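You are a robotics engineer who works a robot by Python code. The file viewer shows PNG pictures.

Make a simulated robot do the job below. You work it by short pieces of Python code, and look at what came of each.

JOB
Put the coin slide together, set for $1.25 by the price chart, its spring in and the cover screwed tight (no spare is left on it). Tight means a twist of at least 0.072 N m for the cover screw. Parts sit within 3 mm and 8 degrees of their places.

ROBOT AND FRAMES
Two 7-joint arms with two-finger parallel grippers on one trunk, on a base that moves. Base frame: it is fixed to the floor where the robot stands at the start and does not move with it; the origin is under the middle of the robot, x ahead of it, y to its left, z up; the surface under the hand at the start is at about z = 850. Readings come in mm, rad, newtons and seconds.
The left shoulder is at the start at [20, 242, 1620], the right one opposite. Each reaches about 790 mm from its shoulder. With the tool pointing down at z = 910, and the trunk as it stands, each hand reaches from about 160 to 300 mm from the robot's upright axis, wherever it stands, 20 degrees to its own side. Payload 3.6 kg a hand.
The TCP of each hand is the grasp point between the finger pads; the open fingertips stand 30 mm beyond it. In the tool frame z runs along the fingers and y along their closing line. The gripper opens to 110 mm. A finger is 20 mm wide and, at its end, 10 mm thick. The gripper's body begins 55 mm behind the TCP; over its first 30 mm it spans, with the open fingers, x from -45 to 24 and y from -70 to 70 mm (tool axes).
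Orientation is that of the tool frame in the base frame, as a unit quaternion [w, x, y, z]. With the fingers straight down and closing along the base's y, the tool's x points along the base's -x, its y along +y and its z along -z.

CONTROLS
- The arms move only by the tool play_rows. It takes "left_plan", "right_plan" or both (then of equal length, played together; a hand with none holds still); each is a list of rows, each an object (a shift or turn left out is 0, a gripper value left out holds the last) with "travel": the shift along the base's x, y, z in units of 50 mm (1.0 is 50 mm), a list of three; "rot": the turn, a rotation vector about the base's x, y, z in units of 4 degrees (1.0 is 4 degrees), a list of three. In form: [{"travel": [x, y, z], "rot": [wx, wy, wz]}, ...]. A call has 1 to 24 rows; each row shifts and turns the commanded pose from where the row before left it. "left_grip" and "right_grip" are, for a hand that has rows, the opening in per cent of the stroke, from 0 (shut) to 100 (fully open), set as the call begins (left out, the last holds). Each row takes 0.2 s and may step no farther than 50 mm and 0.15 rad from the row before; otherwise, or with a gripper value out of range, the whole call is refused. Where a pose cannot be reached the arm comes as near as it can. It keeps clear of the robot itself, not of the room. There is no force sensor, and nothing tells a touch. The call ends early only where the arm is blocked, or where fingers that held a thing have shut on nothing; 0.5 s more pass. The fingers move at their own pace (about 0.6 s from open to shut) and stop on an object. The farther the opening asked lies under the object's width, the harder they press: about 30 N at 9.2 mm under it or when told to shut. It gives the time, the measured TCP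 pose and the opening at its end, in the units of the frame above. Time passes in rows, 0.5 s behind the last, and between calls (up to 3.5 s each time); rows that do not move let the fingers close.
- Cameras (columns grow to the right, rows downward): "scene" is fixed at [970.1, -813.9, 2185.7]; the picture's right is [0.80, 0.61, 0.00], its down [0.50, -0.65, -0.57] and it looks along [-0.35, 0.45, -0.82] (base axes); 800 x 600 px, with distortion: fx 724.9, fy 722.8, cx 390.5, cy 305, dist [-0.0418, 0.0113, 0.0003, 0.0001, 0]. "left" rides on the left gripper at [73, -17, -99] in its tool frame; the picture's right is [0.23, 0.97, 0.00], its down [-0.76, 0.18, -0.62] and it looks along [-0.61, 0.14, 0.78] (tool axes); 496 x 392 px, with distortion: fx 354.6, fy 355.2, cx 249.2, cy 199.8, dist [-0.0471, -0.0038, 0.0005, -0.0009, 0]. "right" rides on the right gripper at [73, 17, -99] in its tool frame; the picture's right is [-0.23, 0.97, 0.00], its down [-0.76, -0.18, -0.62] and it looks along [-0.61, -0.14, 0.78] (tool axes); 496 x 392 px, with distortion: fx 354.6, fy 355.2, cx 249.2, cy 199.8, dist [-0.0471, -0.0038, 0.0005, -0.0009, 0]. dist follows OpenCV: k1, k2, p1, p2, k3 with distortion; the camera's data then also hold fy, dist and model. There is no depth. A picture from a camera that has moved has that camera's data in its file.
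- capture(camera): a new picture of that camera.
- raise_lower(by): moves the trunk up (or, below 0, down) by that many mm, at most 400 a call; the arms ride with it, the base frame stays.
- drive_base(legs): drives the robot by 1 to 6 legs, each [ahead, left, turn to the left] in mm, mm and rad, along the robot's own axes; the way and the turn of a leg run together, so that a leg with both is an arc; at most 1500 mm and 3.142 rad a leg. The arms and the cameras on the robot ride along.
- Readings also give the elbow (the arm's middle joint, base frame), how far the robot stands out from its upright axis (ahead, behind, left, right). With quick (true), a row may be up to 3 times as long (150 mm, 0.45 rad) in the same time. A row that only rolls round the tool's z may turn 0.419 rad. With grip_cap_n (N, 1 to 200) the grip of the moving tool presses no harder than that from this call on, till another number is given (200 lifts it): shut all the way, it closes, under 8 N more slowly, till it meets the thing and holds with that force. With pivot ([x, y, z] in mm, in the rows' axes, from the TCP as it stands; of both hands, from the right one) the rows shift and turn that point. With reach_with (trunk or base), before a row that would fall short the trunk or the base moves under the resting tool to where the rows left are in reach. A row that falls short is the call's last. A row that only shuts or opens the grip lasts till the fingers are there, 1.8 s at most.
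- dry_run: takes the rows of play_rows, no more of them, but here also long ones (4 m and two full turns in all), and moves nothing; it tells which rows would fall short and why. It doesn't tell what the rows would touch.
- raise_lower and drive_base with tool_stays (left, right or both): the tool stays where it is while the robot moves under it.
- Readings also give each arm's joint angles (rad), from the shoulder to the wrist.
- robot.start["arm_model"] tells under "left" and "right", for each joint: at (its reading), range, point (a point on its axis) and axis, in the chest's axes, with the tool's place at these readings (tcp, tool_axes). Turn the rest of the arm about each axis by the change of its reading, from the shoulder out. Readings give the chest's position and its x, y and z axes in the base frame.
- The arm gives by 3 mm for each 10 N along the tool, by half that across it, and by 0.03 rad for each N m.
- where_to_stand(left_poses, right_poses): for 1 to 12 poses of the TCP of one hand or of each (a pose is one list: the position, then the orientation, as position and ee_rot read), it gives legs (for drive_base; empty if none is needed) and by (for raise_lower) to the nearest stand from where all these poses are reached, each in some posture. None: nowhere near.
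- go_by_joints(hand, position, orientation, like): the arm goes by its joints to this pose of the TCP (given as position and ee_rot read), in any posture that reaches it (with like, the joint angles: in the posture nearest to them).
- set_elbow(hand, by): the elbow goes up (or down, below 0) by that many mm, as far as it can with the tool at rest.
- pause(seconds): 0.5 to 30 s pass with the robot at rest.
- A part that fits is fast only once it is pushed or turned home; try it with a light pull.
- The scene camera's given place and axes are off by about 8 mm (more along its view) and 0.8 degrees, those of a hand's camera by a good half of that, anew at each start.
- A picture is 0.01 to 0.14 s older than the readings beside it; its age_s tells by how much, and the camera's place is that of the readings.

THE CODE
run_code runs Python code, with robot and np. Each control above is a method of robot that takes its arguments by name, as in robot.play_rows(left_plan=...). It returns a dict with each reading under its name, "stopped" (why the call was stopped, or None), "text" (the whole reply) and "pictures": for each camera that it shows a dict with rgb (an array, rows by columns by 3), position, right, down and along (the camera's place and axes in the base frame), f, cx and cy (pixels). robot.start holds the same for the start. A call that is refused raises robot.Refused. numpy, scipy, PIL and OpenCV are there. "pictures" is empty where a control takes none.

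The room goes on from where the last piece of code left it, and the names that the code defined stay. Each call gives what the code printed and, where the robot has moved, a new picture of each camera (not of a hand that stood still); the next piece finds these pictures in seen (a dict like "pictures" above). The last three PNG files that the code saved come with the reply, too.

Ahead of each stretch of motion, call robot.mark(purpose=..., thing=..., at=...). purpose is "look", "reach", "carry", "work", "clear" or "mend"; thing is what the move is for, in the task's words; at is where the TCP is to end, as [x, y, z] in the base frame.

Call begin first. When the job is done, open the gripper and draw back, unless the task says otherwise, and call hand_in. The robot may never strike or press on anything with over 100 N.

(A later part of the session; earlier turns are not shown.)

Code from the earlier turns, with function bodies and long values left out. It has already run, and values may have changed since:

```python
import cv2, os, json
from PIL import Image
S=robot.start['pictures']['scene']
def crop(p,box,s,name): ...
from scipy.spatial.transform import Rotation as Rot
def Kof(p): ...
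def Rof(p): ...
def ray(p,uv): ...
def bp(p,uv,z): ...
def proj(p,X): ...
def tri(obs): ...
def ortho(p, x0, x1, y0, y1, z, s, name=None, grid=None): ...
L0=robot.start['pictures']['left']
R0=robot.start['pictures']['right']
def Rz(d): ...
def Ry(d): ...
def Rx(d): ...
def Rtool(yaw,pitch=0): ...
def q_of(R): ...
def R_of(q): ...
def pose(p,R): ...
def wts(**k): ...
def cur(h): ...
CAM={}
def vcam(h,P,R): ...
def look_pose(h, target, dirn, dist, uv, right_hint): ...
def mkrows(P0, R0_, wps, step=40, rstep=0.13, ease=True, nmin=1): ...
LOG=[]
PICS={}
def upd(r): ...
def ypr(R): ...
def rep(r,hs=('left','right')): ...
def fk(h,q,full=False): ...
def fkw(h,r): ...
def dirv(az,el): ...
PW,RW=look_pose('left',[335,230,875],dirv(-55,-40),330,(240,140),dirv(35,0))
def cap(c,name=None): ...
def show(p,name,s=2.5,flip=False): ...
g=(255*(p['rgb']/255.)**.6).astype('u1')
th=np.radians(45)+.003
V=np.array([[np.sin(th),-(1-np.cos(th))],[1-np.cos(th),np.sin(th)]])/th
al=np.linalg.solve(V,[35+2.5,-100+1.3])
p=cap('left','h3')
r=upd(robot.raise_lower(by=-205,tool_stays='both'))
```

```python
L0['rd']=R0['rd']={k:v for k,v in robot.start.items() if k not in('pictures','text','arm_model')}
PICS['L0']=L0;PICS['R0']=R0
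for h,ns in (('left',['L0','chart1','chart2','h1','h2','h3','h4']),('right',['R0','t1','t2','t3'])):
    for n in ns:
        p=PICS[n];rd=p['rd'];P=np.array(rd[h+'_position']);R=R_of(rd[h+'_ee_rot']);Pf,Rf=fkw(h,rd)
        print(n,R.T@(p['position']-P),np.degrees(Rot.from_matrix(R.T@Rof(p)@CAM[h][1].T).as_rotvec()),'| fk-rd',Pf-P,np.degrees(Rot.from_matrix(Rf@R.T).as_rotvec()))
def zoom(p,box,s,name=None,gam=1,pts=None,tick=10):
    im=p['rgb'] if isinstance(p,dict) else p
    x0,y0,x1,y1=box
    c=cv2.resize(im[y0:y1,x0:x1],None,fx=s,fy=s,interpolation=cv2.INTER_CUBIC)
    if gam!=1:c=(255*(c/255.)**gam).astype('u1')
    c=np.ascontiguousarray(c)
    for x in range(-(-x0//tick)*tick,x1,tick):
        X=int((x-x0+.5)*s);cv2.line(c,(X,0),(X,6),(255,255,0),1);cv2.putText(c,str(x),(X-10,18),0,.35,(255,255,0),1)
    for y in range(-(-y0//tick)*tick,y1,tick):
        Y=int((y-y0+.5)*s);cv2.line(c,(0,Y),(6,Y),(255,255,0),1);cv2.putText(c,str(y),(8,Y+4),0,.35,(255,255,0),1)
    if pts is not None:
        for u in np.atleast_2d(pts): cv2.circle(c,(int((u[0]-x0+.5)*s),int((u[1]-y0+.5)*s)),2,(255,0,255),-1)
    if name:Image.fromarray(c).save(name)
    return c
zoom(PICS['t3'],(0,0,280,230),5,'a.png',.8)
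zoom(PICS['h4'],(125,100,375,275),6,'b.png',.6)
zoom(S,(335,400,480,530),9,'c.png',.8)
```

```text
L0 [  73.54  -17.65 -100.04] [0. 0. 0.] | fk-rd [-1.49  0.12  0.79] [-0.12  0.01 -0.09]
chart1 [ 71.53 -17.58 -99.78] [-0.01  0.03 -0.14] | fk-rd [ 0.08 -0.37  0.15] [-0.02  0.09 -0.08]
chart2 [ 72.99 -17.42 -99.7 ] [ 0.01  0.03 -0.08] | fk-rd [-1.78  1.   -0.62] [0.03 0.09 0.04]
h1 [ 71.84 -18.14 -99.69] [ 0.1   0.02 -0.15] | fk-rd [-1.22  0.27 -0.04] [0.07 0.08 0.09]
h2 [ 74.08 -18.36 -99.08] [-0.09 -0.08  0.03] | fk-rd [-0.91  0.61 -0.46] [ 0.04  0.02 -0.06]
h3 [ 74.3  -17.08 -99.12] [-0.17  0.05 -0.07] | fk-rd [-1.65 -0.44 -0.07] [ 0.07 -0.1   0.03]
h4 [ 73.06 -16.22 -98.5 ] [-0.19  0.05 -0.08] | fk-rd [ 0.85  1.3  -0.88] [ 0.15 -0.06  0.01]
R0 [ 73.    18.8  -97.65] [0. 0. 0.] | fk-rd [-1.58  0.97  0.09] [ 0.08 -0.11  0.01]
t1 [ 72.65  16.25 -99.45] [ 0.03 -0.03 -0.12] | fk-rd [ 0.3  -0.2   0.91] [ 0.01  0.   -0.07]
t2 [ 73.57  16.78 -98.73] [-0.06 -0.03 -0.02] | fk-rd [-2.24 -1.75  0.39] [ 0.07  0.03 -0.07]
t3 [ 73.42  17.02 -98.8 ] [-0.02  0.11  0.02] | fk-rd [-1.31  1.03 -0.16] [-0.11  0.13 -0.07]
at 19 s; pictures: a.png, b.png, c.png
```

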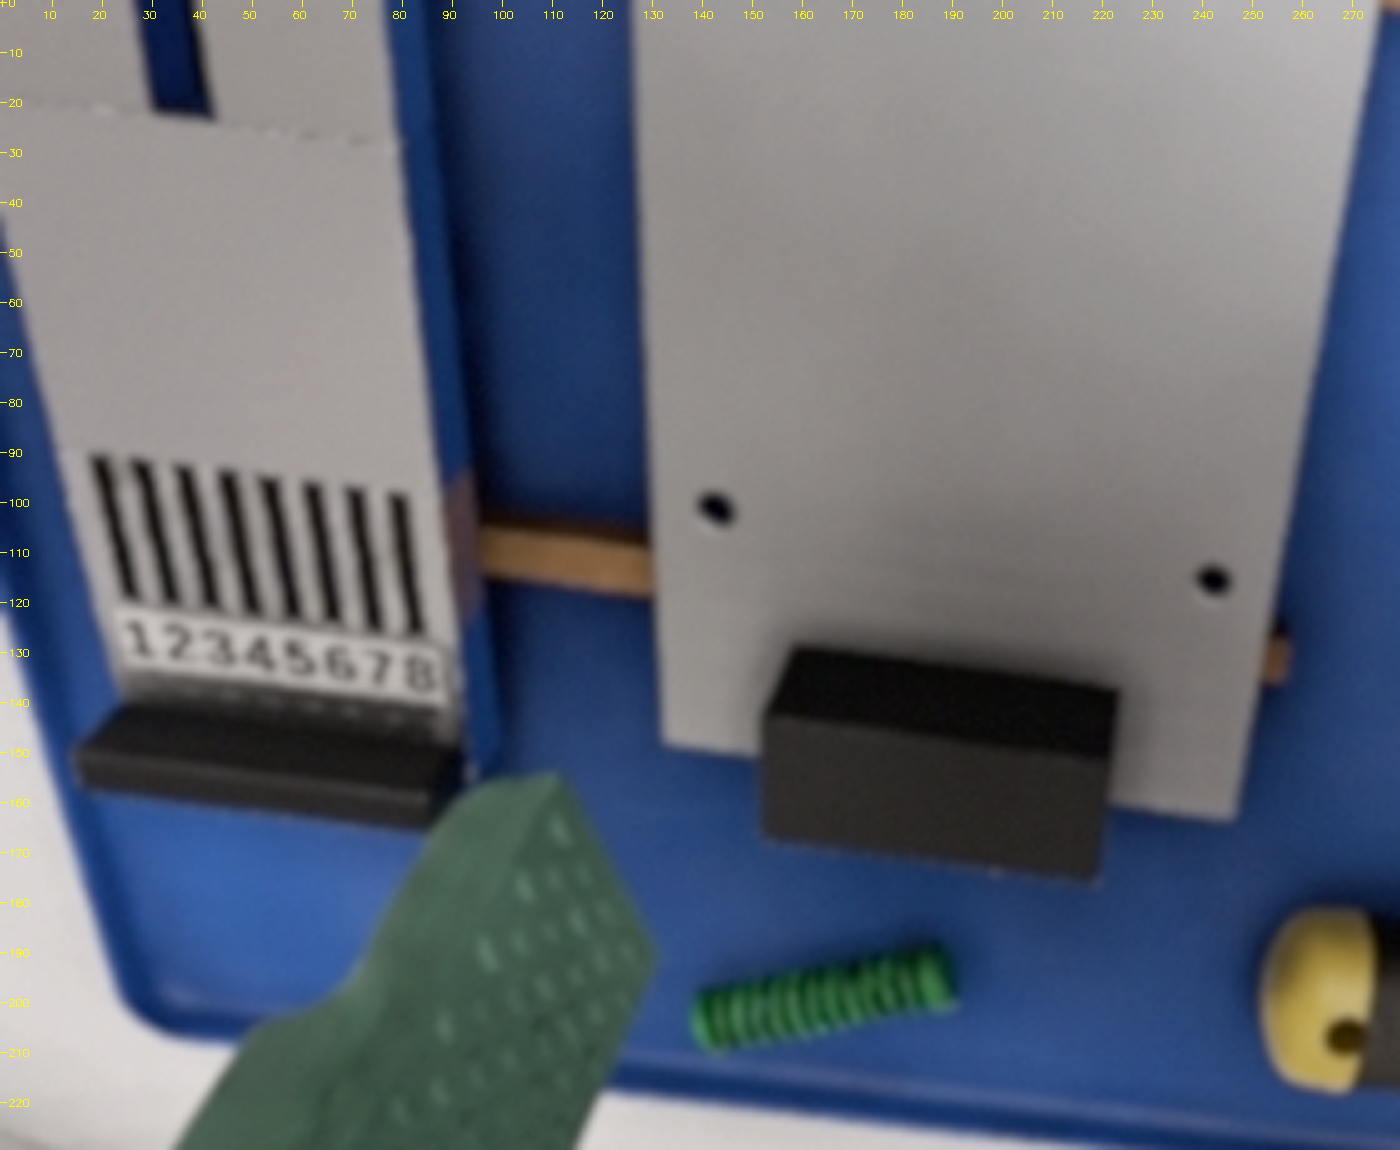

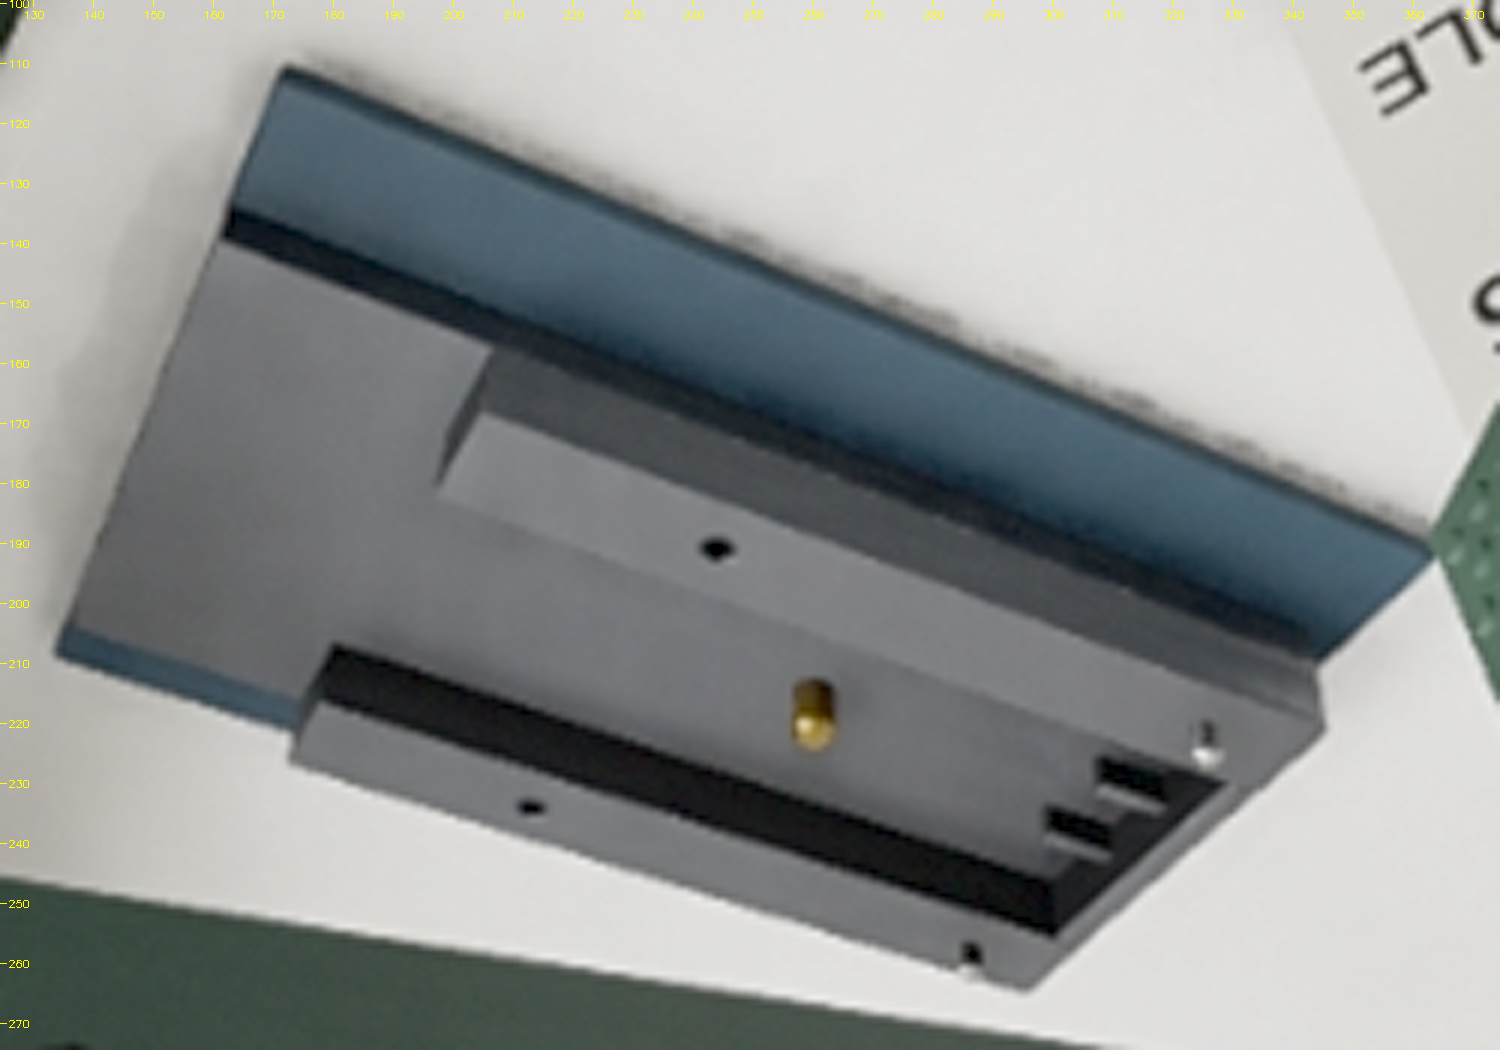

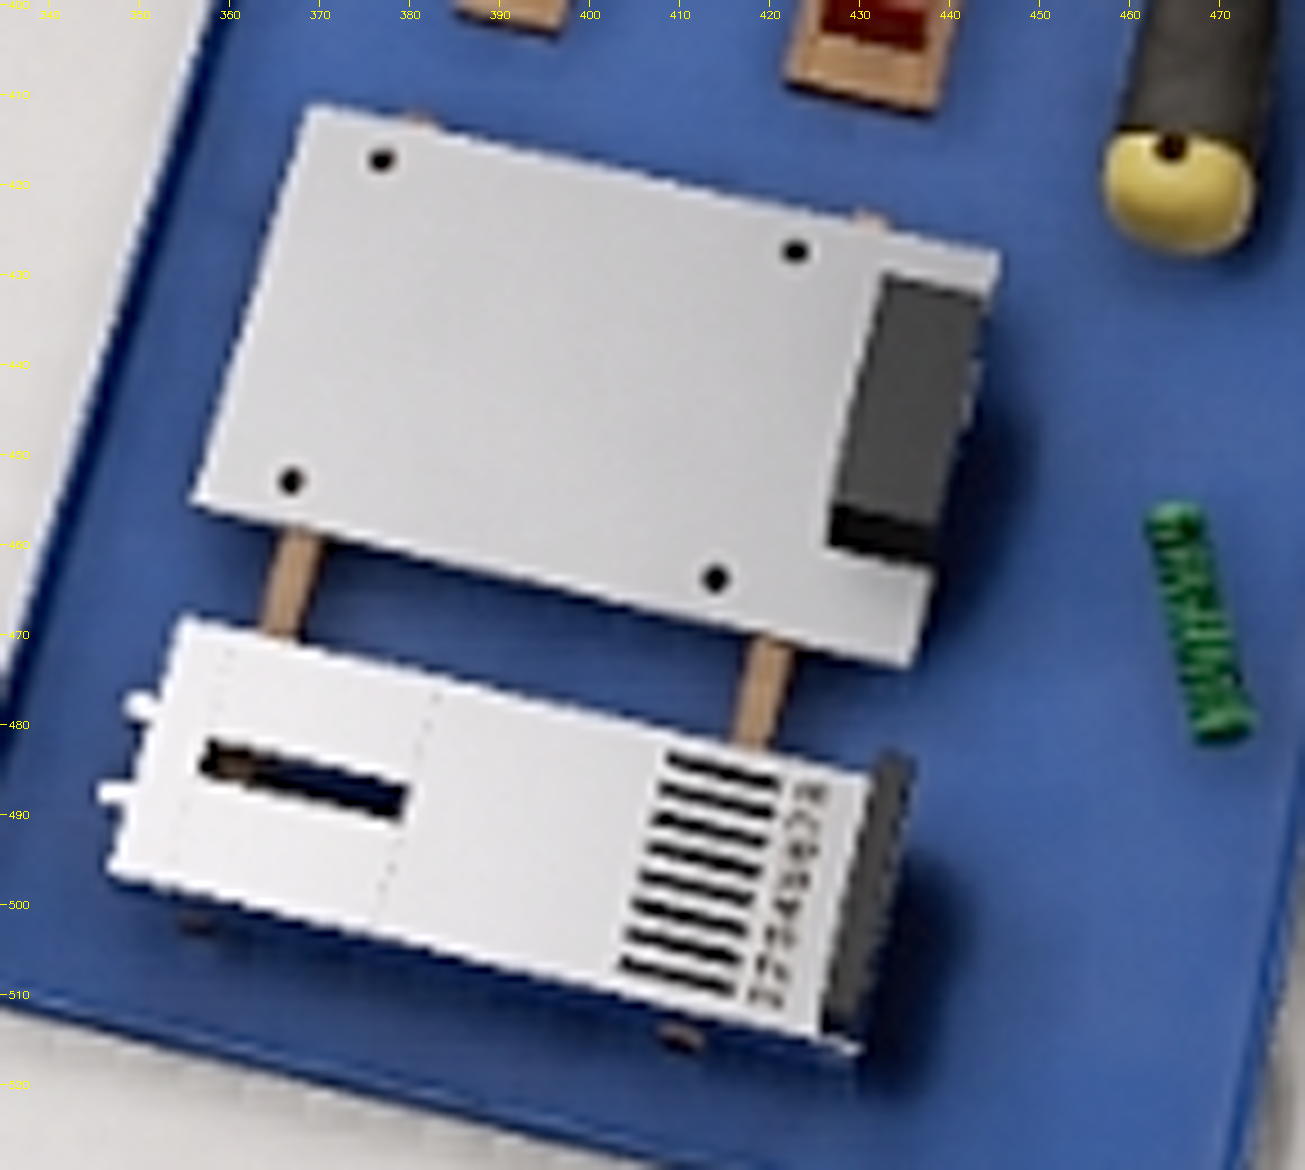

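```python
for h,ns in (('left',['L0','chart1','chart2','h1','h2','h3','h4']),('right',['R0','t1','t2','t3'])):
    for n in ns:
        p=PICS[n];rd=p['rd'];Pf,Rf=fkw(h,rd)
        print(n,Rf.T@(p['position']-Pf),np.degrees(Rot.from_matrix(Rf.T@Rof(p)@CAM[h][1].T).as_rotvec()))
t1,t3=PICS['t1'],PICS['t3']
for n,o in dict(s1r=[(83,43),(19.5,90.5),(403.5,506.5)],s8r=[(127,49),(79.5,98),(408.6,483.8)],s1f=[(85.5,66),(26,119.5),(416,509.3)],s8f=[(128.5,71.5),(83,126),(421,486.5)],
   ha=[(172,52.6),(142.7,101),(414,463.8)],hb=[(244.6,64),(242.2,115.5),(422.9,427.4)]).items():
    print(n,tri([(t1,o[0]),(t3,o[1])]),tri([(t1,o[0]),(t3,o[1]),(S,o[2])]))
```

```text
L0 [ 72.03 -18.09 -99.2 ] [-0.12 -0.01 -0.09]
chart1 [ 71.92 -17.53 -99.65] [-0.1  -0.03 -0.19]
chart2 [ 71.05 -17.16 -99.59] [-0.01 -0.06 -0.04]
h1 [ 71.33 -17.05 -99.49] [ 0.07 -0.07 -0.05]
h2 [ 73.17 -17.85 -99.32] [-0.09 -0.13 -0.03]
h3 [ 74.11 -15.17 -99.15] [-0.05  0.02 -0.06]
h4 [ 72.25 -17.33 -99.11] [-0.08 -0.06 -0.09]
R0 [ 71.23  17.98 -97.67] [0.08 0.11 0.01]
t1 [ 72.74  16.52 -98.54] [ 0.04 -0.02 -0.19]
t2 [ 70.71  16.45 -98.37] [ 0.01  0.   -0.09]
t3 [ 73.56  15.31 -98.74] [ 0.   -0.06 -0.05]
s1r (array([ 689.35, -436.22,  884.08]), [[-0.2, -0.3], [0.3, 0.3]]) (array([ 704.85, -439.67,  862.1 ]), [[-0.0, 5.1], [5.8, 3.5], [-4.6, 1.0]])
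s8r (array([ 670.45, -394.54,  885.26]), [[-0.4, -0.4], [0.5, 0.5]]) (array([ 686.52, -396.27,  858.48]), [[-0.4, 4.6], [5.0, 2.3], [-3.7, 1.0]])
s1f (array([ 711.45, -426.66,  884.25]), [[-0.3, -0.3], [0.4, 0.4]]) (array([ 727.7 , -429.57,  862.92]), [[-0.2, 4.5], [5.3, 2.4], [-4.0, 1.1]])
s8f (array([ 691.55, -384.81,  886.21]), [[-0.7, -0.6], [1.0, 0.7]]) (array([ 709.33, -386.01,  859.16]), [[-0.9, 4.1], [5.0, 1.5], [-3.3, 1.1]])
ha (array([ 652.64, -353.14,  874.96]), [[-0.4, -0.3], [0.6, 0.4]]) (array([ 668.39, -351.62,  843.39]), [[-0.2, 4.3], [3.8, 1.2], [-3.1, 1.1]])
hb (array([ 622.21, -280.13,  872.47]), [[-0.4, -0.0], [0.5, 0.0]]) (array([ 636.11, -271.24,  833.9 ]), [[0.1, 3.7], [1.4, -1.5], [-1.4, 0.6]])
at 19 s; pictures: none, as the robot has not moved
```

```python
CMD={h:cur(h) for h in ('left','right')}
ZR={'travel':[0,0,0],'rot':[0,0,0]}
def move(left=None,right=None,lg=None,rg=None,step=40,rstep=.13,dry=False,nmin=1,ease=True,quiet=False,**kw):
    plans={}
    for h,w in (('left',left),('right',right)):
        if w is not None: plans[h]=mkrows(*CMD[h],w,step,rstep,ease,nmin) if len(w) else [dict(ZR) for _ in range(nmin)]
    n=max(len(v) for v in plans.values())
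    for h,w in (('left',left),('right',right)):
        if w is not None and len(plans[h])<n: plans[h]=mkrows(*CMD[h],w,step,rstep,ease,n) if len(w) else [dict(ZR) for _ in range(n)]
    if dry:
        print(n,'rows:',robot.dry_run(**{h+'_plan':v[:24] for h,v in plans.items()})['text']);return
    for i in range(0,n,24):
        a={h+'_plan':v[i:i+24] for h,v in plans.items()}
        if i==0:
            if lg is not None:a['left_grip']=float(lg/1.1)
            if rg is not None:a['right_grip']=float(rg/1.1)
        r=upd(robot.play_rows(**a,**kw))
        if r['stopped']: print(r['text']);break
    for h,w in (('left',left),('right',right)):
        if w is not None:
            if r['stopped']:CMD[h]=cur(h)
            elif len(w):CMD[h]=(np.array(w[-1][0],float),w[-1][1])
    LOG[-1]['cmd']={h:CMD[h] for h in CMD}
    if not quiet:
        rep(r,list(plans))
        for h in plans: print('  err',cur(h)[0]-CMD[h][0],'fk err',fkw(h,r)[0]-CMD[h][0],'rot',np.degrees(Rot.from_matrix(cur(h)[1]@CMD[h][1].T).as_rotvec()))
        ex=[l for l in r['text'].split('\n') if ':' not in l or l.split(':')[0] not in r]
        if ex:print(ex)
    return r
move(left=[([231,390,1032],RW)],right=[([615,-440,1010],Rtool(24))],dry=True)
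robot.mark(purpose='reach',thing='slide',at=[686,-412,903])
r=move(left=[([231,390,1032],RW)],right=[([615,-440,1010],Rtool(24))])
p=cap('right','t4');show(p,'a.png');cap('left','h5');cap('scene','s4');
```

```text
5 rows: every row is in reach
t 20.8 stopped None base [37.5, -100.1, 0.794] chest [56.8, -80.7, 1287.1]
  left [231.0, 390.3, 1029.9] [-68.12  20.22   5.79] w 110.1 q [0.881, 0.609, -0.644, 1.628, 2.054, -2.21, -0.49]
  right [614.6, -440.8, 1008.9] [23.9   0.05  0.22] w 109.9 q [-0.805, 0.876, 1.127, 1.735, 1.934, -2.175, 0.67]
  err [ 0.   0.3 -2.1] fk err [ 0.96 -0.68  0.64] rot [-0.04  0.13  0.01]
  err [-0.4 -0.8 -1.1] fk err [-0.78 -1.21  1.61] rot [ 0.22  0.05 -0.1 ]
at 21 s; pictures: scene, right, left, a.png
```

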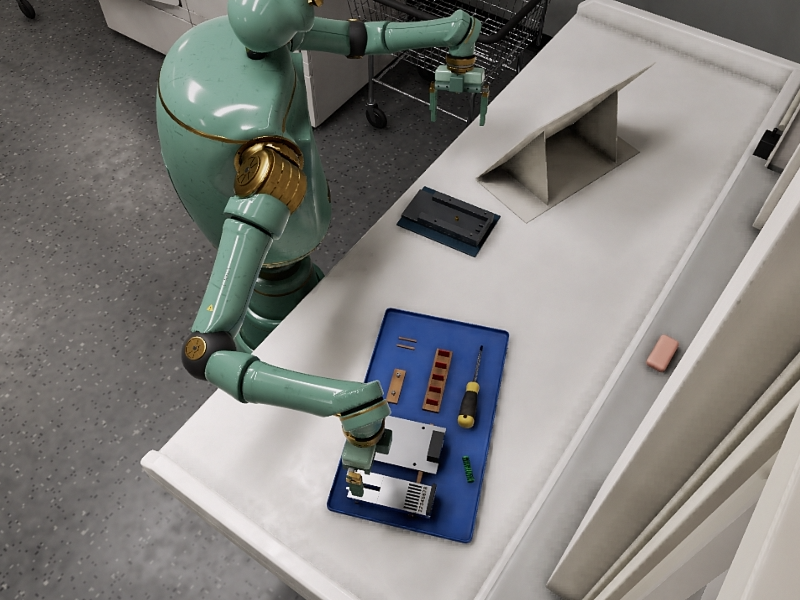

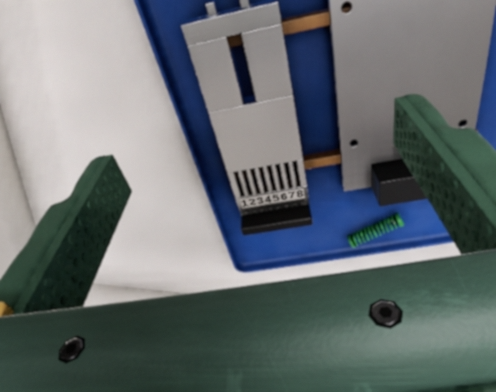

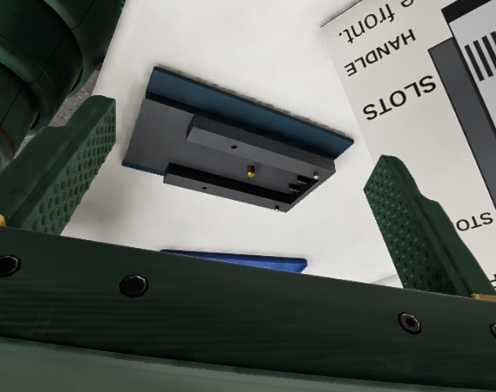

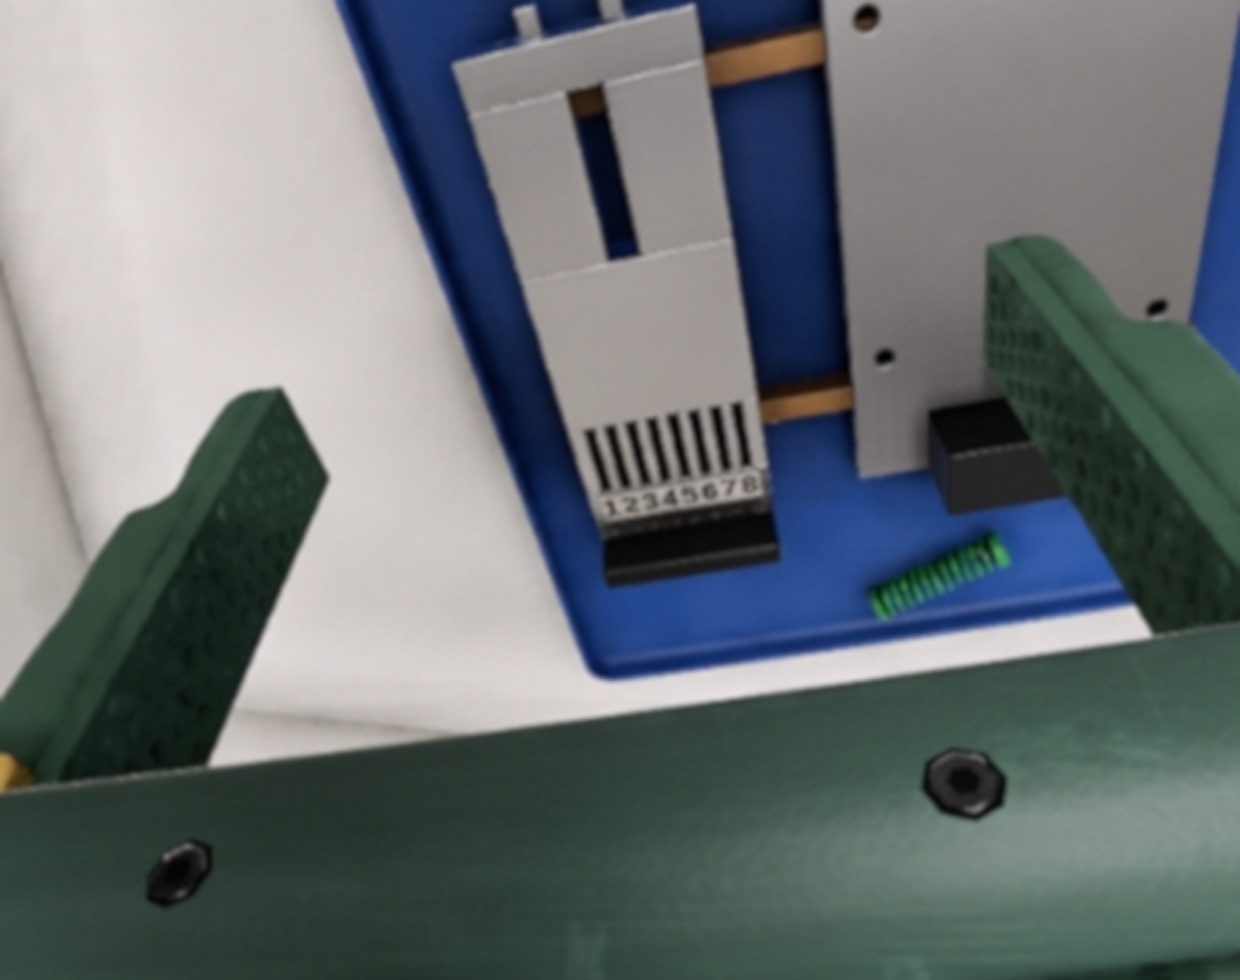

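```python
src=r'''
import re
from scipy.ndimage import map_coordinates, gaussian_filter1d
PAR={};PRI={};OBJ={};MODEL={};OBS={}
def addp(n,v,s): PAR[n]=float(v);PRI[n]=(float(v),float(s))
def rv(d): return cv2.Rodrigues(np.radians(np.array(d,float)))[0]
def six(n,P): return [P[n+'_%d'%i] for i in range(6)]
def add6(n,v,s):
    for i in range(6): addp(n+'_%d'%i,v[i],s[i])
MT={'left':np.array([73,-17.2,-99.]),'right':np.array([73,17.2,-99.])}
def _mr(sg):
    a=np.radians(13.2);e=np.radians(38.48)
    r=np.array([sg*np.sin(a),np.cos(a),0]);hz=np.array([-np.cos(a),sg*np.sin(a),0])
    al=hz*np.sin(e)+np.array([0,0,np.cos(e)]);return np.array([r,np.cross(al,r),al]).T
MR={'left':_mr(1),'right':_mr(-1)}
for h in ('left','right'): add6('m'+h,[0]*6,[3,3,3,.5,.5,.5]);addp('f'+h,0,.002)
add6('mscene',[0]*6,[10,10,15,1,1,1]);addp('fscene',0,.002)
TP={}
def tkey(h,rd): return 'T%s%d'%(h[0],round(rd['time_s']*10))
def regtool(h,rd,p=None):
    k=tkey(h,rd)
    if k in TP and (p is None or TP[k][2]): return k
    Ps=[np.array(rd[h+'_position'])];Rs=[R_of(rd[h+'_ee_rot'])];w=[1]
    a,b=fkw(h,rd);Ps.append(a);Rs.append(b);w.append(.5)
    if p is not None:
        R=Rof(p)@MR[h].T;Rs.append(R);Ps.append(p['position']-R@MT[h]);w.append(1.5)
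    TP[k]=(np.average(Ps,0,w),Rot.from_matrix(Rs).mean(w).as_matrix(),p is not None)
    add6(k,[0]*6,[.5,.5,.5,.08,.08,.08]);return k
def reg(n,c):
    p=PICS[n];p['cam']=c
    if 'rd' in p:
        for h in ('left','right'): regtool(h,p['rd'],p if h==c else None)
def toolpose(h,n,P=None):
    P=PAR if P is None else P
    k=tkey(h,PICS[n]['rd']);d=six(k,P);return TP[k][0]+d[:3],rv(d[3:])@TP[k][1]
def campose(n,P=None):
    P=PAR if P is None else P
    p=PICS[n];c=p['cam'];m=six('m'+c,P)
    if c=='scene':
        if 'R' not in p:p['R']=Rof(p)
        return p['position']+m[:3],p['R']@rv(m[3:])
    t,R=toolpose(c,n,P);return t+R@(MT[c]+m[:3]),R@MR[c]@rv(m[3:])
def C(n):
    p=dict(PICS[n]);t,R=campose(n);s=1+PAR['f'+p['cam']]
    p.update(position=t,right=R[:,0],down=R[:,1],along=R[:,2],f=p['f']*s,fy=p['fy']*s);return p
def addobj(o,model,v,s=(30,30,30,20,.01,.01),hand=None,R0=None):
    OBJ[o]=dict(model=model,hand=hand,R0=np.eye(3) if R0 is None else R0);add6(o,v,s)
def objpose(o,n=None,P=None):
    P=PAR if P is None else P
    v=six(o,P);t=np.array(v[:3]);R=OBJ[o]['R0']@rv([0,0,v[3]])@rv([v[5],v[4],0])
    if OBJ[o]['hand'] and n is not None:
        a,b=toolpose(OBJ[o]['hand'],n,P);return a+b@t,b@R
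    return t,R
_cc={}
def ev(e,P=None):
    if e not in _cc:_cc[e]=compile(e,'e','eval')
    return np.array(eval(_cc[e],{},PAR if P is None else P),float)
def W(o,e,n=None):
    t,R=objpose(o,n);return t+(ev(e) if isinstance(e,str) else np.array(e,float))@R.T
def Lc(o,X,n=None):
    t,R=objpose(o,n);return (np.array(X)-t)@R
def und(p,uv):
    return cv2.undistortPoints(np.array(uv,float).reshape(-1,1,2),Kof(p),np.array(p['dist'],float))[:,0]
def obs(n,o,a,uv,b=None,s=.7,tag='m'):
    OBS.setdefault((n,o),[]).append(dict(a=a,b=b,uv=np.array(uv,float),x=und(PICS[n],uv)[0],s=s,tag=tag))
def drop(n=None,o=None,tag=None):
    for k in list(OBS):
        if (n is None or k[0]==n) and (o is None or k[1]==o):
            OBS[k]=[x for x in OBS[k] if tag is not None and x['tag']!=tag]
            if not OBS[k]: del OBS[k]
class Spy(dict):
    def __getitem__(s,k): s.used.add(k);return dict.__getitem__(s,k)
def block(k):
    n,o=k;L=OBS[k];eA='['+','.join('('+x['a']+')' for x in L)+']';eB='['+','.join('('+(x['b'] or x['a'])+')' for x in L)+']'
    il=np.array([x['b'] is not None for x in L]);X=np.array([x['x'] for x in L]);sg=np.array([x['s'] for x in L]);f=PICS[n]['f'];c=PICS[n]['cam']
    def fn(P):
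        t,R=objpose(o,n,P);ct,cR=campose(n,P);M=R.T@cR;v=(t-ct)@cR;x=X/(1+P['f'+c])
        A=ev(eA,P)@M+v;B=ev(eB,P)@M+v
        r1=((A[~il,:2]/A[~il,2:]-x[~il])*f/sg[~il,None]).ravel()
        l=np.cross(A[il],B[il]);l=l/np.linalg.norm(l[:,:2],axis=1)[:,None]
        return np.r_[r1,((l[:,:2]*x[il]).sum(1)+l[:,2])*f/sg[il]]
    sp=Spy(PAR);sp.used=set();fn(sp);return fn,sorted(sp.used)
COV={};EXTRA=[]
def solve(it=5,free=None,verbose=True):
    B={k:block(k) for k in OBS}
    for i,fn in enumerate(EXTRA):
        sp=Spy(PAR);sp.used=set();fn(sp);B[('x',i)]=(fn,sorted(sp.used))
    if free is not None: B={k:(f,[u for u in us if re.match(free,u)]) for k,(f,us) in B.items()};B={k:v for k,v in B.items() if v[1]}
    names=sorted({u for f,us in B.values() for u in us});ix={u:i for i,u in enumerate(names)}
    for _ in range(it):
        H=np.diag([1/PRI[u][1]**2 for u in names]);g=np.array([(PAR[u]-PRI[u][0])/PRI[u][1]**2 for u in names])
        for k,(fn,us) in B.items():
            r=fn(PAR);J=np.empty((len(r),len(us)))
            for j,u in enumerate(us):
                o=PAR[u];PAR[u]=o+1e-5;J[:,j]=(fn(PAR)-r)/1e-5;PAR[u]=o
            w=1/np.sqrt(1+(r/1.5)**2) if _<it-2 else 1/(1+(r/2.5)**2)
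            I=[ix[u] for u in us];H[np.ix_(I,I)]+=J.T@(J*w[:,None]);g[I]+=J.T@(w*r)
        d=-np.linalg.solve(H,g)
        for u in names:PAR[u]+=d[ix[u]]
    Ci=np.linalg.inv(H)
    for u in names:COV[u]=np.sqrt(Ci[ix[u],ix[u]])
    if verbose: print(' '.join('%s/%s:%.1f'%(k[0],k[1],np.sqrt(np.mean(f(PAR)**2))) for k,(f,us) in B.items()))
def pp(*pats):
    for pat in pats: print(' '.join('%s=%.2f(%.2f)'%(u,PAR[u]*(100 if u in('fleft','fright','fscene') else 1),COV.get(u,-1)) for u in PAR if re.fullmatch(pat,u)))
def hidden(n,X,objs):
    ct,cR=campose(n);X=np.atleast_2d(X);hid=np.zeros(len(X),bool)
    bl=[(objpose(o,n),[(ev(a),ev(b)) for a,b in MODEL[OBJ[o]['model']].get('boxes',[])]) for o in objs]
    p=PICS[n]
    if 'rd' in p:
        for h in ('left','right'):
            w=p['rd'][h+'_gripper_width']/2
            bx=[([-12,s*(w-1.5),-55],[12,s*(w+13),32]) for s in(1,-1)]+[([-12,s*w,-55],[12,s*(w+21),8]) for s in(1,-1)]+[([-45,-85,-85],[25,85,-54])]
            if h!=p['cam']:bx+=[([-50,-60,-230],[50,60,-85]),([50,-40,-125],[95,40,-80])]
            bl.append((toolpose(h,n),[(np.array(a,float),np.array(b,float)) for a,b in bx]))
    for (t,R),bx in bl:
        A=(X-t)@R;c=(ct-t)@R;D=c-A;Ln=np.linalg.norm(D,axis=1);D=D/Ln[:,None]+1e-12
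        for a,b in bx:
            lo=np.minimum(a,b)+.1;hi=np.maximum(a,b)-.1
            t1=(lo-A)/D;t2=(hi-A)/D;tn=np.minimum(t1,t2).max(1);tf=np.maximum(t1,t2).min(1)
            hid|=(tf>np.maximum(tn,0))&(tn<Ln)
    return hid
def medges(n,o,objs=None,w=2.5,s=.35,thr=5,only=None,skip=()):
    objs=objs or [o];p=C(n);im=PICS[n]['rgb'].astype('f4');Hh,Ww=im.shape[:2];drop(n,o,'e');M=MODEL[OBJ[o]['model']]
    for nm,e in M['edges'].items():
        if (only and not re.fullmatch(only,nm)) or nm in skip:continue
        a,b=e[:2];A=W(o,a,n);B=W(o,b,n);ts=np.linspace(0,1,400);X=A+ts[:,None]*(B-A)
        Xc=(X-p['position'])@Rof(p);ok=(Xc[:,2]>20)&((Xc[:,0]**2+Xc[:,1]**2)<Xc[:,2]**2*1.2)
        if ok.sum()<3:continue
        U=proj(p,X);ok&=(U[:,0]>5)&(U[:,0]<Ww-6)&(U[:,1]>5)&(U[:,1]<Hh-6)&~hidden(n,X,objs)
        arc=np.r_[0,np.cumsum(np.minimum(np.linalg.norm(np.diff(U,axis=0),axis=1),20))];bad=np.r_[arc[~ok],0,arc[-1]]
        ok&=np.abs(arc[:,None]-bad[None]).min(1)>2.5
        I=np.where(ok)[0]
        if len(I)<3:continue
        I=I[np.unique((arc[I]/1.).astype(int),return_index=True)[1]]
        if len(I)<4:continue
        T=np.gradient(U,axis=0)[I];T/=np.linalg.norm(T,axis=1)[:,None];N=np.c_[-T[:,1],T[:,0]];U=U[I];d=np.arange(-w-1.5,w+1.51,.25)
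        G=U[:,None]+d[None,:,None]*N[:,None]
        pr=np.stack([cv2.remap(im[...,c],G[...,0].astype('f4'),G[...,1].astype('f4'),cv2.INTER_CUBIC,borderMode=cv2.BORDER_REPLICATE) for c in range(3)],-1)
        pr=gaussian_filter1d(pr,1.5,axis=0,mode='nearest')
        if len(e)>2 and e[2]=='dark':
            g=-gaussian_filter1d(pr.mean(2),4,axis=1,mode='nearest');g=g-g.min(1)[:,None]
        else:
            gg=gaussian_filter1d(pr,2.2,axis=1,order=1,mode='nearest')*4;g=np.sqrt((gg**2).mean(2))
        j=g[:,6:-6].argmax(1)+6;ii=np.arange(len(j));gm=g[ii,j];good=(j>6)&(j<len(d)-7)&(gm>thr)
        if good.sum()<max(4,.4*len(j)):continue
        off=d[j]+.25*.5*(g[ii,j-1]-g[ii,j+1])/(g[ii,j-1]-2*gm+g[ii,j+1]-1e-9);x=arc[I]
        x,off,U,N=x[good],off[good],U[good],N[good];cf=np.array([0,np.median(off)]);x=x-x.mean()
        for _ in range(8):
            r=off-np.polyval(cf,x);cf=np.polyfit(x,off,1,w=1/np.sqrt(1+(r/.2)**2))
        inl=np.where(np.abs(off-np.polyval(cf,x))<.45)[0]
        if len(inl)<max(4,.55*len(x)):continue
        for i in ((inl[len(inl)//8],inl[-1-len(inl)//8]) if len(inl)>12 else (inl[len(inl)//2],)):
            obs(n,o,a,U[i]+N[i]*np.polyval(cf,x[i]),b,s*(1 if len(inl)>25 else 1.3),'e')
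def overlay(n,objs,box=None,s=4,name='a.png',gam=.7,extra=None):
    p=C(n);Hh,Ww=p['rgb'].shape[:2];segs=[]
    for o in objs:
        M=MODEL[OBJ[o]['model']]
        for nm,e in list(M.get('edges',{}).items())+list(M.get('draw',{}).items()):
            A=W(o,e[0],n);B=W(o,e[1],n);segs.append(A+np.linspace(0,1,max(4,int(np.linalg.norm(B-A)/1.2)))[:,None]*(B-A))
        for c,r in M.get('circ',[]):
            a=np.linspace(0,6.283,14);segs.append(W(o,ev(c)+ev(r)*np.c_[np.cos(a),np.sin(a),0*a],n))
    X=np.vstack(segs);X=X[~hidden(n,X,objs)];Xc=(X-p['position'])@Rof(p);X=X[(Xc[:,2]>10)&((Xc[:,0]**2+Xc[:,1]**2)<Xc[:,2]**2*1.2)];U=proj(p,X)
    if box is None: box=(int(max(U[:,0].min()-10,0)),int(max(U[:,1].min()-10,0)),int(min(U[:,0].max()+10,Ww)),int(min(U[:,1].max()+10,Hh)));s=max(2,min(1300//(box[2]-box[0]),1000//(box[3]-box[1])))
    c=zoom(p,box,s,None,gam);f=lambda u:(int((u[0]-box[0]+.5)*s),int((u[1]-box[1]+.5)*s))
    for u in U:cv2.circle(c,f(u),1,(0,255,255),-1)
    for o in objs:
        for x in OBS.get((n,o),[]):cv2.circle(c,f(x['uv']),3,(255,0,0) if x['tag']=='e' else (255,0,255),1)
    if extra is not None:
        for u in np.atleast_2d(proj(p,extra)):cv2.circle(c,f(u),2,(255,128,0),-1)
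    if name:Image.fromarray(c).save(name)
    return c
'''
exec(src)
for k,v in dict(hv=40,pu=100,wf=-33,wr=122,ri=114,wi=29,wo=50,fd=14,pf=-75,pt=6,mf=-75,mr=130,mw=70,mt=3,spu=35,sph=10,dh=6,rb0=100,rbi=7,rbo=10,rbh=9).items():addp(k,v,8)
for k,v in dict(sw=28,sr=115,sf=-27,sff=-35,sh=14,w0=55,w1=101,ww=4.3,sl=12.5,sp=6.6,ss=1.6,st=13,cw=50,cf=-33,cr=122,g0=-33,g1=-11,gw=28,gh=18,ct=3).items():addp(k,v,6)
E={}
for s,t in (('L',''),('R','-')):
    E['wo'+s]=(f'wf,{t}wo,0',f'wr,{t}wo,0');E['wi'+s]=(f'wf,{t}wi,0',f'ri,{t}wi,0');E['wb'+s]=(f'wf,{t}wi,-fd',f'ri,{t}wi,-fd');E['wf'+s]=(f'wf,{t}wi,0',f'wf,{t}wo,0')
    E['pl'+s]=(f'pf,{t}wo,-fd',f'wf,{t}wo,-fd');E['pb'+s]=(f'pf,{t}wo,-fd-pt',f'wr,{t}wo,-fd-pt');E['wv'+s]=(f'wf,{t}wi,0',f'wf,{t}wi,-fd')
E['wr']=('wr,-wo,0','wr,wo,0');E['ri']=('ri,-wi,0','ri,wi,0');E['pf']=('pf,-wo,-fd','pf,wo,-fd')
DR={}
for s,t in (('L',''),('R','-')):
    DR['m'+s]=(f'mf,{t}mw,-fd-pt',f'mr,{t}mw,-fd-pt');DR['r'+s]=(f'rb0,{t}rbi,rbh-fd',f'ri,{t}rbi,rbh-fd');DR['ro'+s]=(f'rb0,{t}rbo,rbh-fd',f'ri,{t}rbo,rbh-fd')
MODEL['H']=dict(edges=E,draw=DR,boxes=[('wf,wi,-fd','wr,wo,0'),('wf,-wi,-fd','wr,-wo,0'),('ri,-wo,-fd','wr,wo,0'),('pf,-wo,-fd-pt','wr,wo,-fd')],
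  circ=[('0,hv,0','2.3'),('0,-hv,0','2.3'),('pu,hv,0','2'),('pu,-hv,0','2'),('pu,hv,dh','1'),('pu,-hv,dh','1'),('spu,0,sph-fd','3'),('spu,0,-fd','3')])
E={}
for s,t in (('L',''),('R','-')):
    E['s'+s]=(f'sf+14,{t}sw,0',f'sr,{t}sw,0');E['w'+s]=(f'w0,{t}ww,0',f'w1,{t}ww,0');E['h'+s]=(f'sf,{t}sw,sh',f'sff,{t}sw,sh')
E['sr']=('sr,-sw,0','sr,sw,0');E['w0']=('w0,-ww,0','w0,ww,0');E['w1']=('w1,-ww,0','w1,ww,0');E['hf']=('sff,-sw,sh','sff,sw,sh')
for i in range(8):E['slot%d'%(i+1)]=(f'-sl,{3.5-i}*sp,0',f'sl,{3.5-i}*sp,0','dark')
MODEL['S']=dict(edges=E,draw={'hr':('sf,-sw,sh','sf,sw,sh'),'hb':('sf,-sw,0','sf,sw,0'),'bL':('sff,sw,-st','sr,sw,-st'),'bR':('sff,-sw,-st','sr,-sw,-st'),'br':('sr,-sw,-st','sr,sw,-st')},boxes=[('sff,-sw,-st','sr,sw,0'),('sff,-sw,0','sf,sw,sh')])
E={}
for s,t in (('L',''),('R','-')):
    E['c'+s]=(f'cf,{t}cw,0',f'cr,{t}cw,0');E['cf'+s]=(f'cf,{t}cw,0',f'cf,{t}gw,0');E['g'+s]=(f'g0,{t}gw,gh',f'g1,{t}gw,gh');E['gb'+s]=(f'g0,{t}gw,0',f'g1,{t}gw,0');E['gv'+s]=(f'g1,{t}gw,0',f'g1,{t}gw,gh')
E['cr']=('cr,-cw,0','cr,cw,0');E['gf']=('g0,-gw,gh','g0,gw,gh');E['gr']=('g1,-gw,gh','g1,gw,gh');E['grb']=('g1,-gw,0','g1,gw,0')
MODEL['C']=dict(edges=E,boxes=[('cf,-cw,-ct','cr,cw,0'),('g0,-gw,0','g1,gw,gh')],circ=[(f'{a},{b}hv,0','2.6') for a in ('0','pu') for b in ('','-')])
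MODEL['P']={}
addobj('H','H',[325,215,878,7,0,0],(30,30,30,20,.05,.05));addobj('S0','S',[690,-410,880,204,0,0],(30,30,30,20,.1,.1));addobj('C0','C',[638,-317,870,204,0,0],(30,30,30,20,.1,.1))
addobj('Wd','P',[0]*6,[1e-4]*6)
for h in ('left','right'):addobj('F'+h,'P',[0]*6,[1e-4]*6,hand=h)
S['rd']=L0['rd'];PICS['s0']=S
for n in ('L0','chart1','chart2','h1','h2','h3','h4','h5'):reg(n,'left')
for n in ('R0','t1','t2','t3','t4'):reg(n,'right')
for n in ('s0','s2','s3','s4'):reg(n,'scene')
for n,h in (('h5','left'),('h1','left'),('t4','right'),('t1','right')): print(np.degrees(Rot.from_matrix((Rof(PICS[n])@MR[h].T).T@R_of(PICS[n]['rd'][h+'_ee_rot'])).as_rotvec()))
zoom(PICS['t4'],(165,0,425,255),5,'a.png',.8)
zoom(PICS['h5'],(110,55,365,225),6,'b.png',.6)
zoom(PICS['h1'],(150,35,355,200),7,'c.png',.6)
```

```text
[-0.01  0.16 -0.25]
[-0.07  0.03  0.01]
[-0.05  0.04  0.14]
[-0.01  0.08  0.13]
at 21 s; pictures: a.png, b.png, c.png
```

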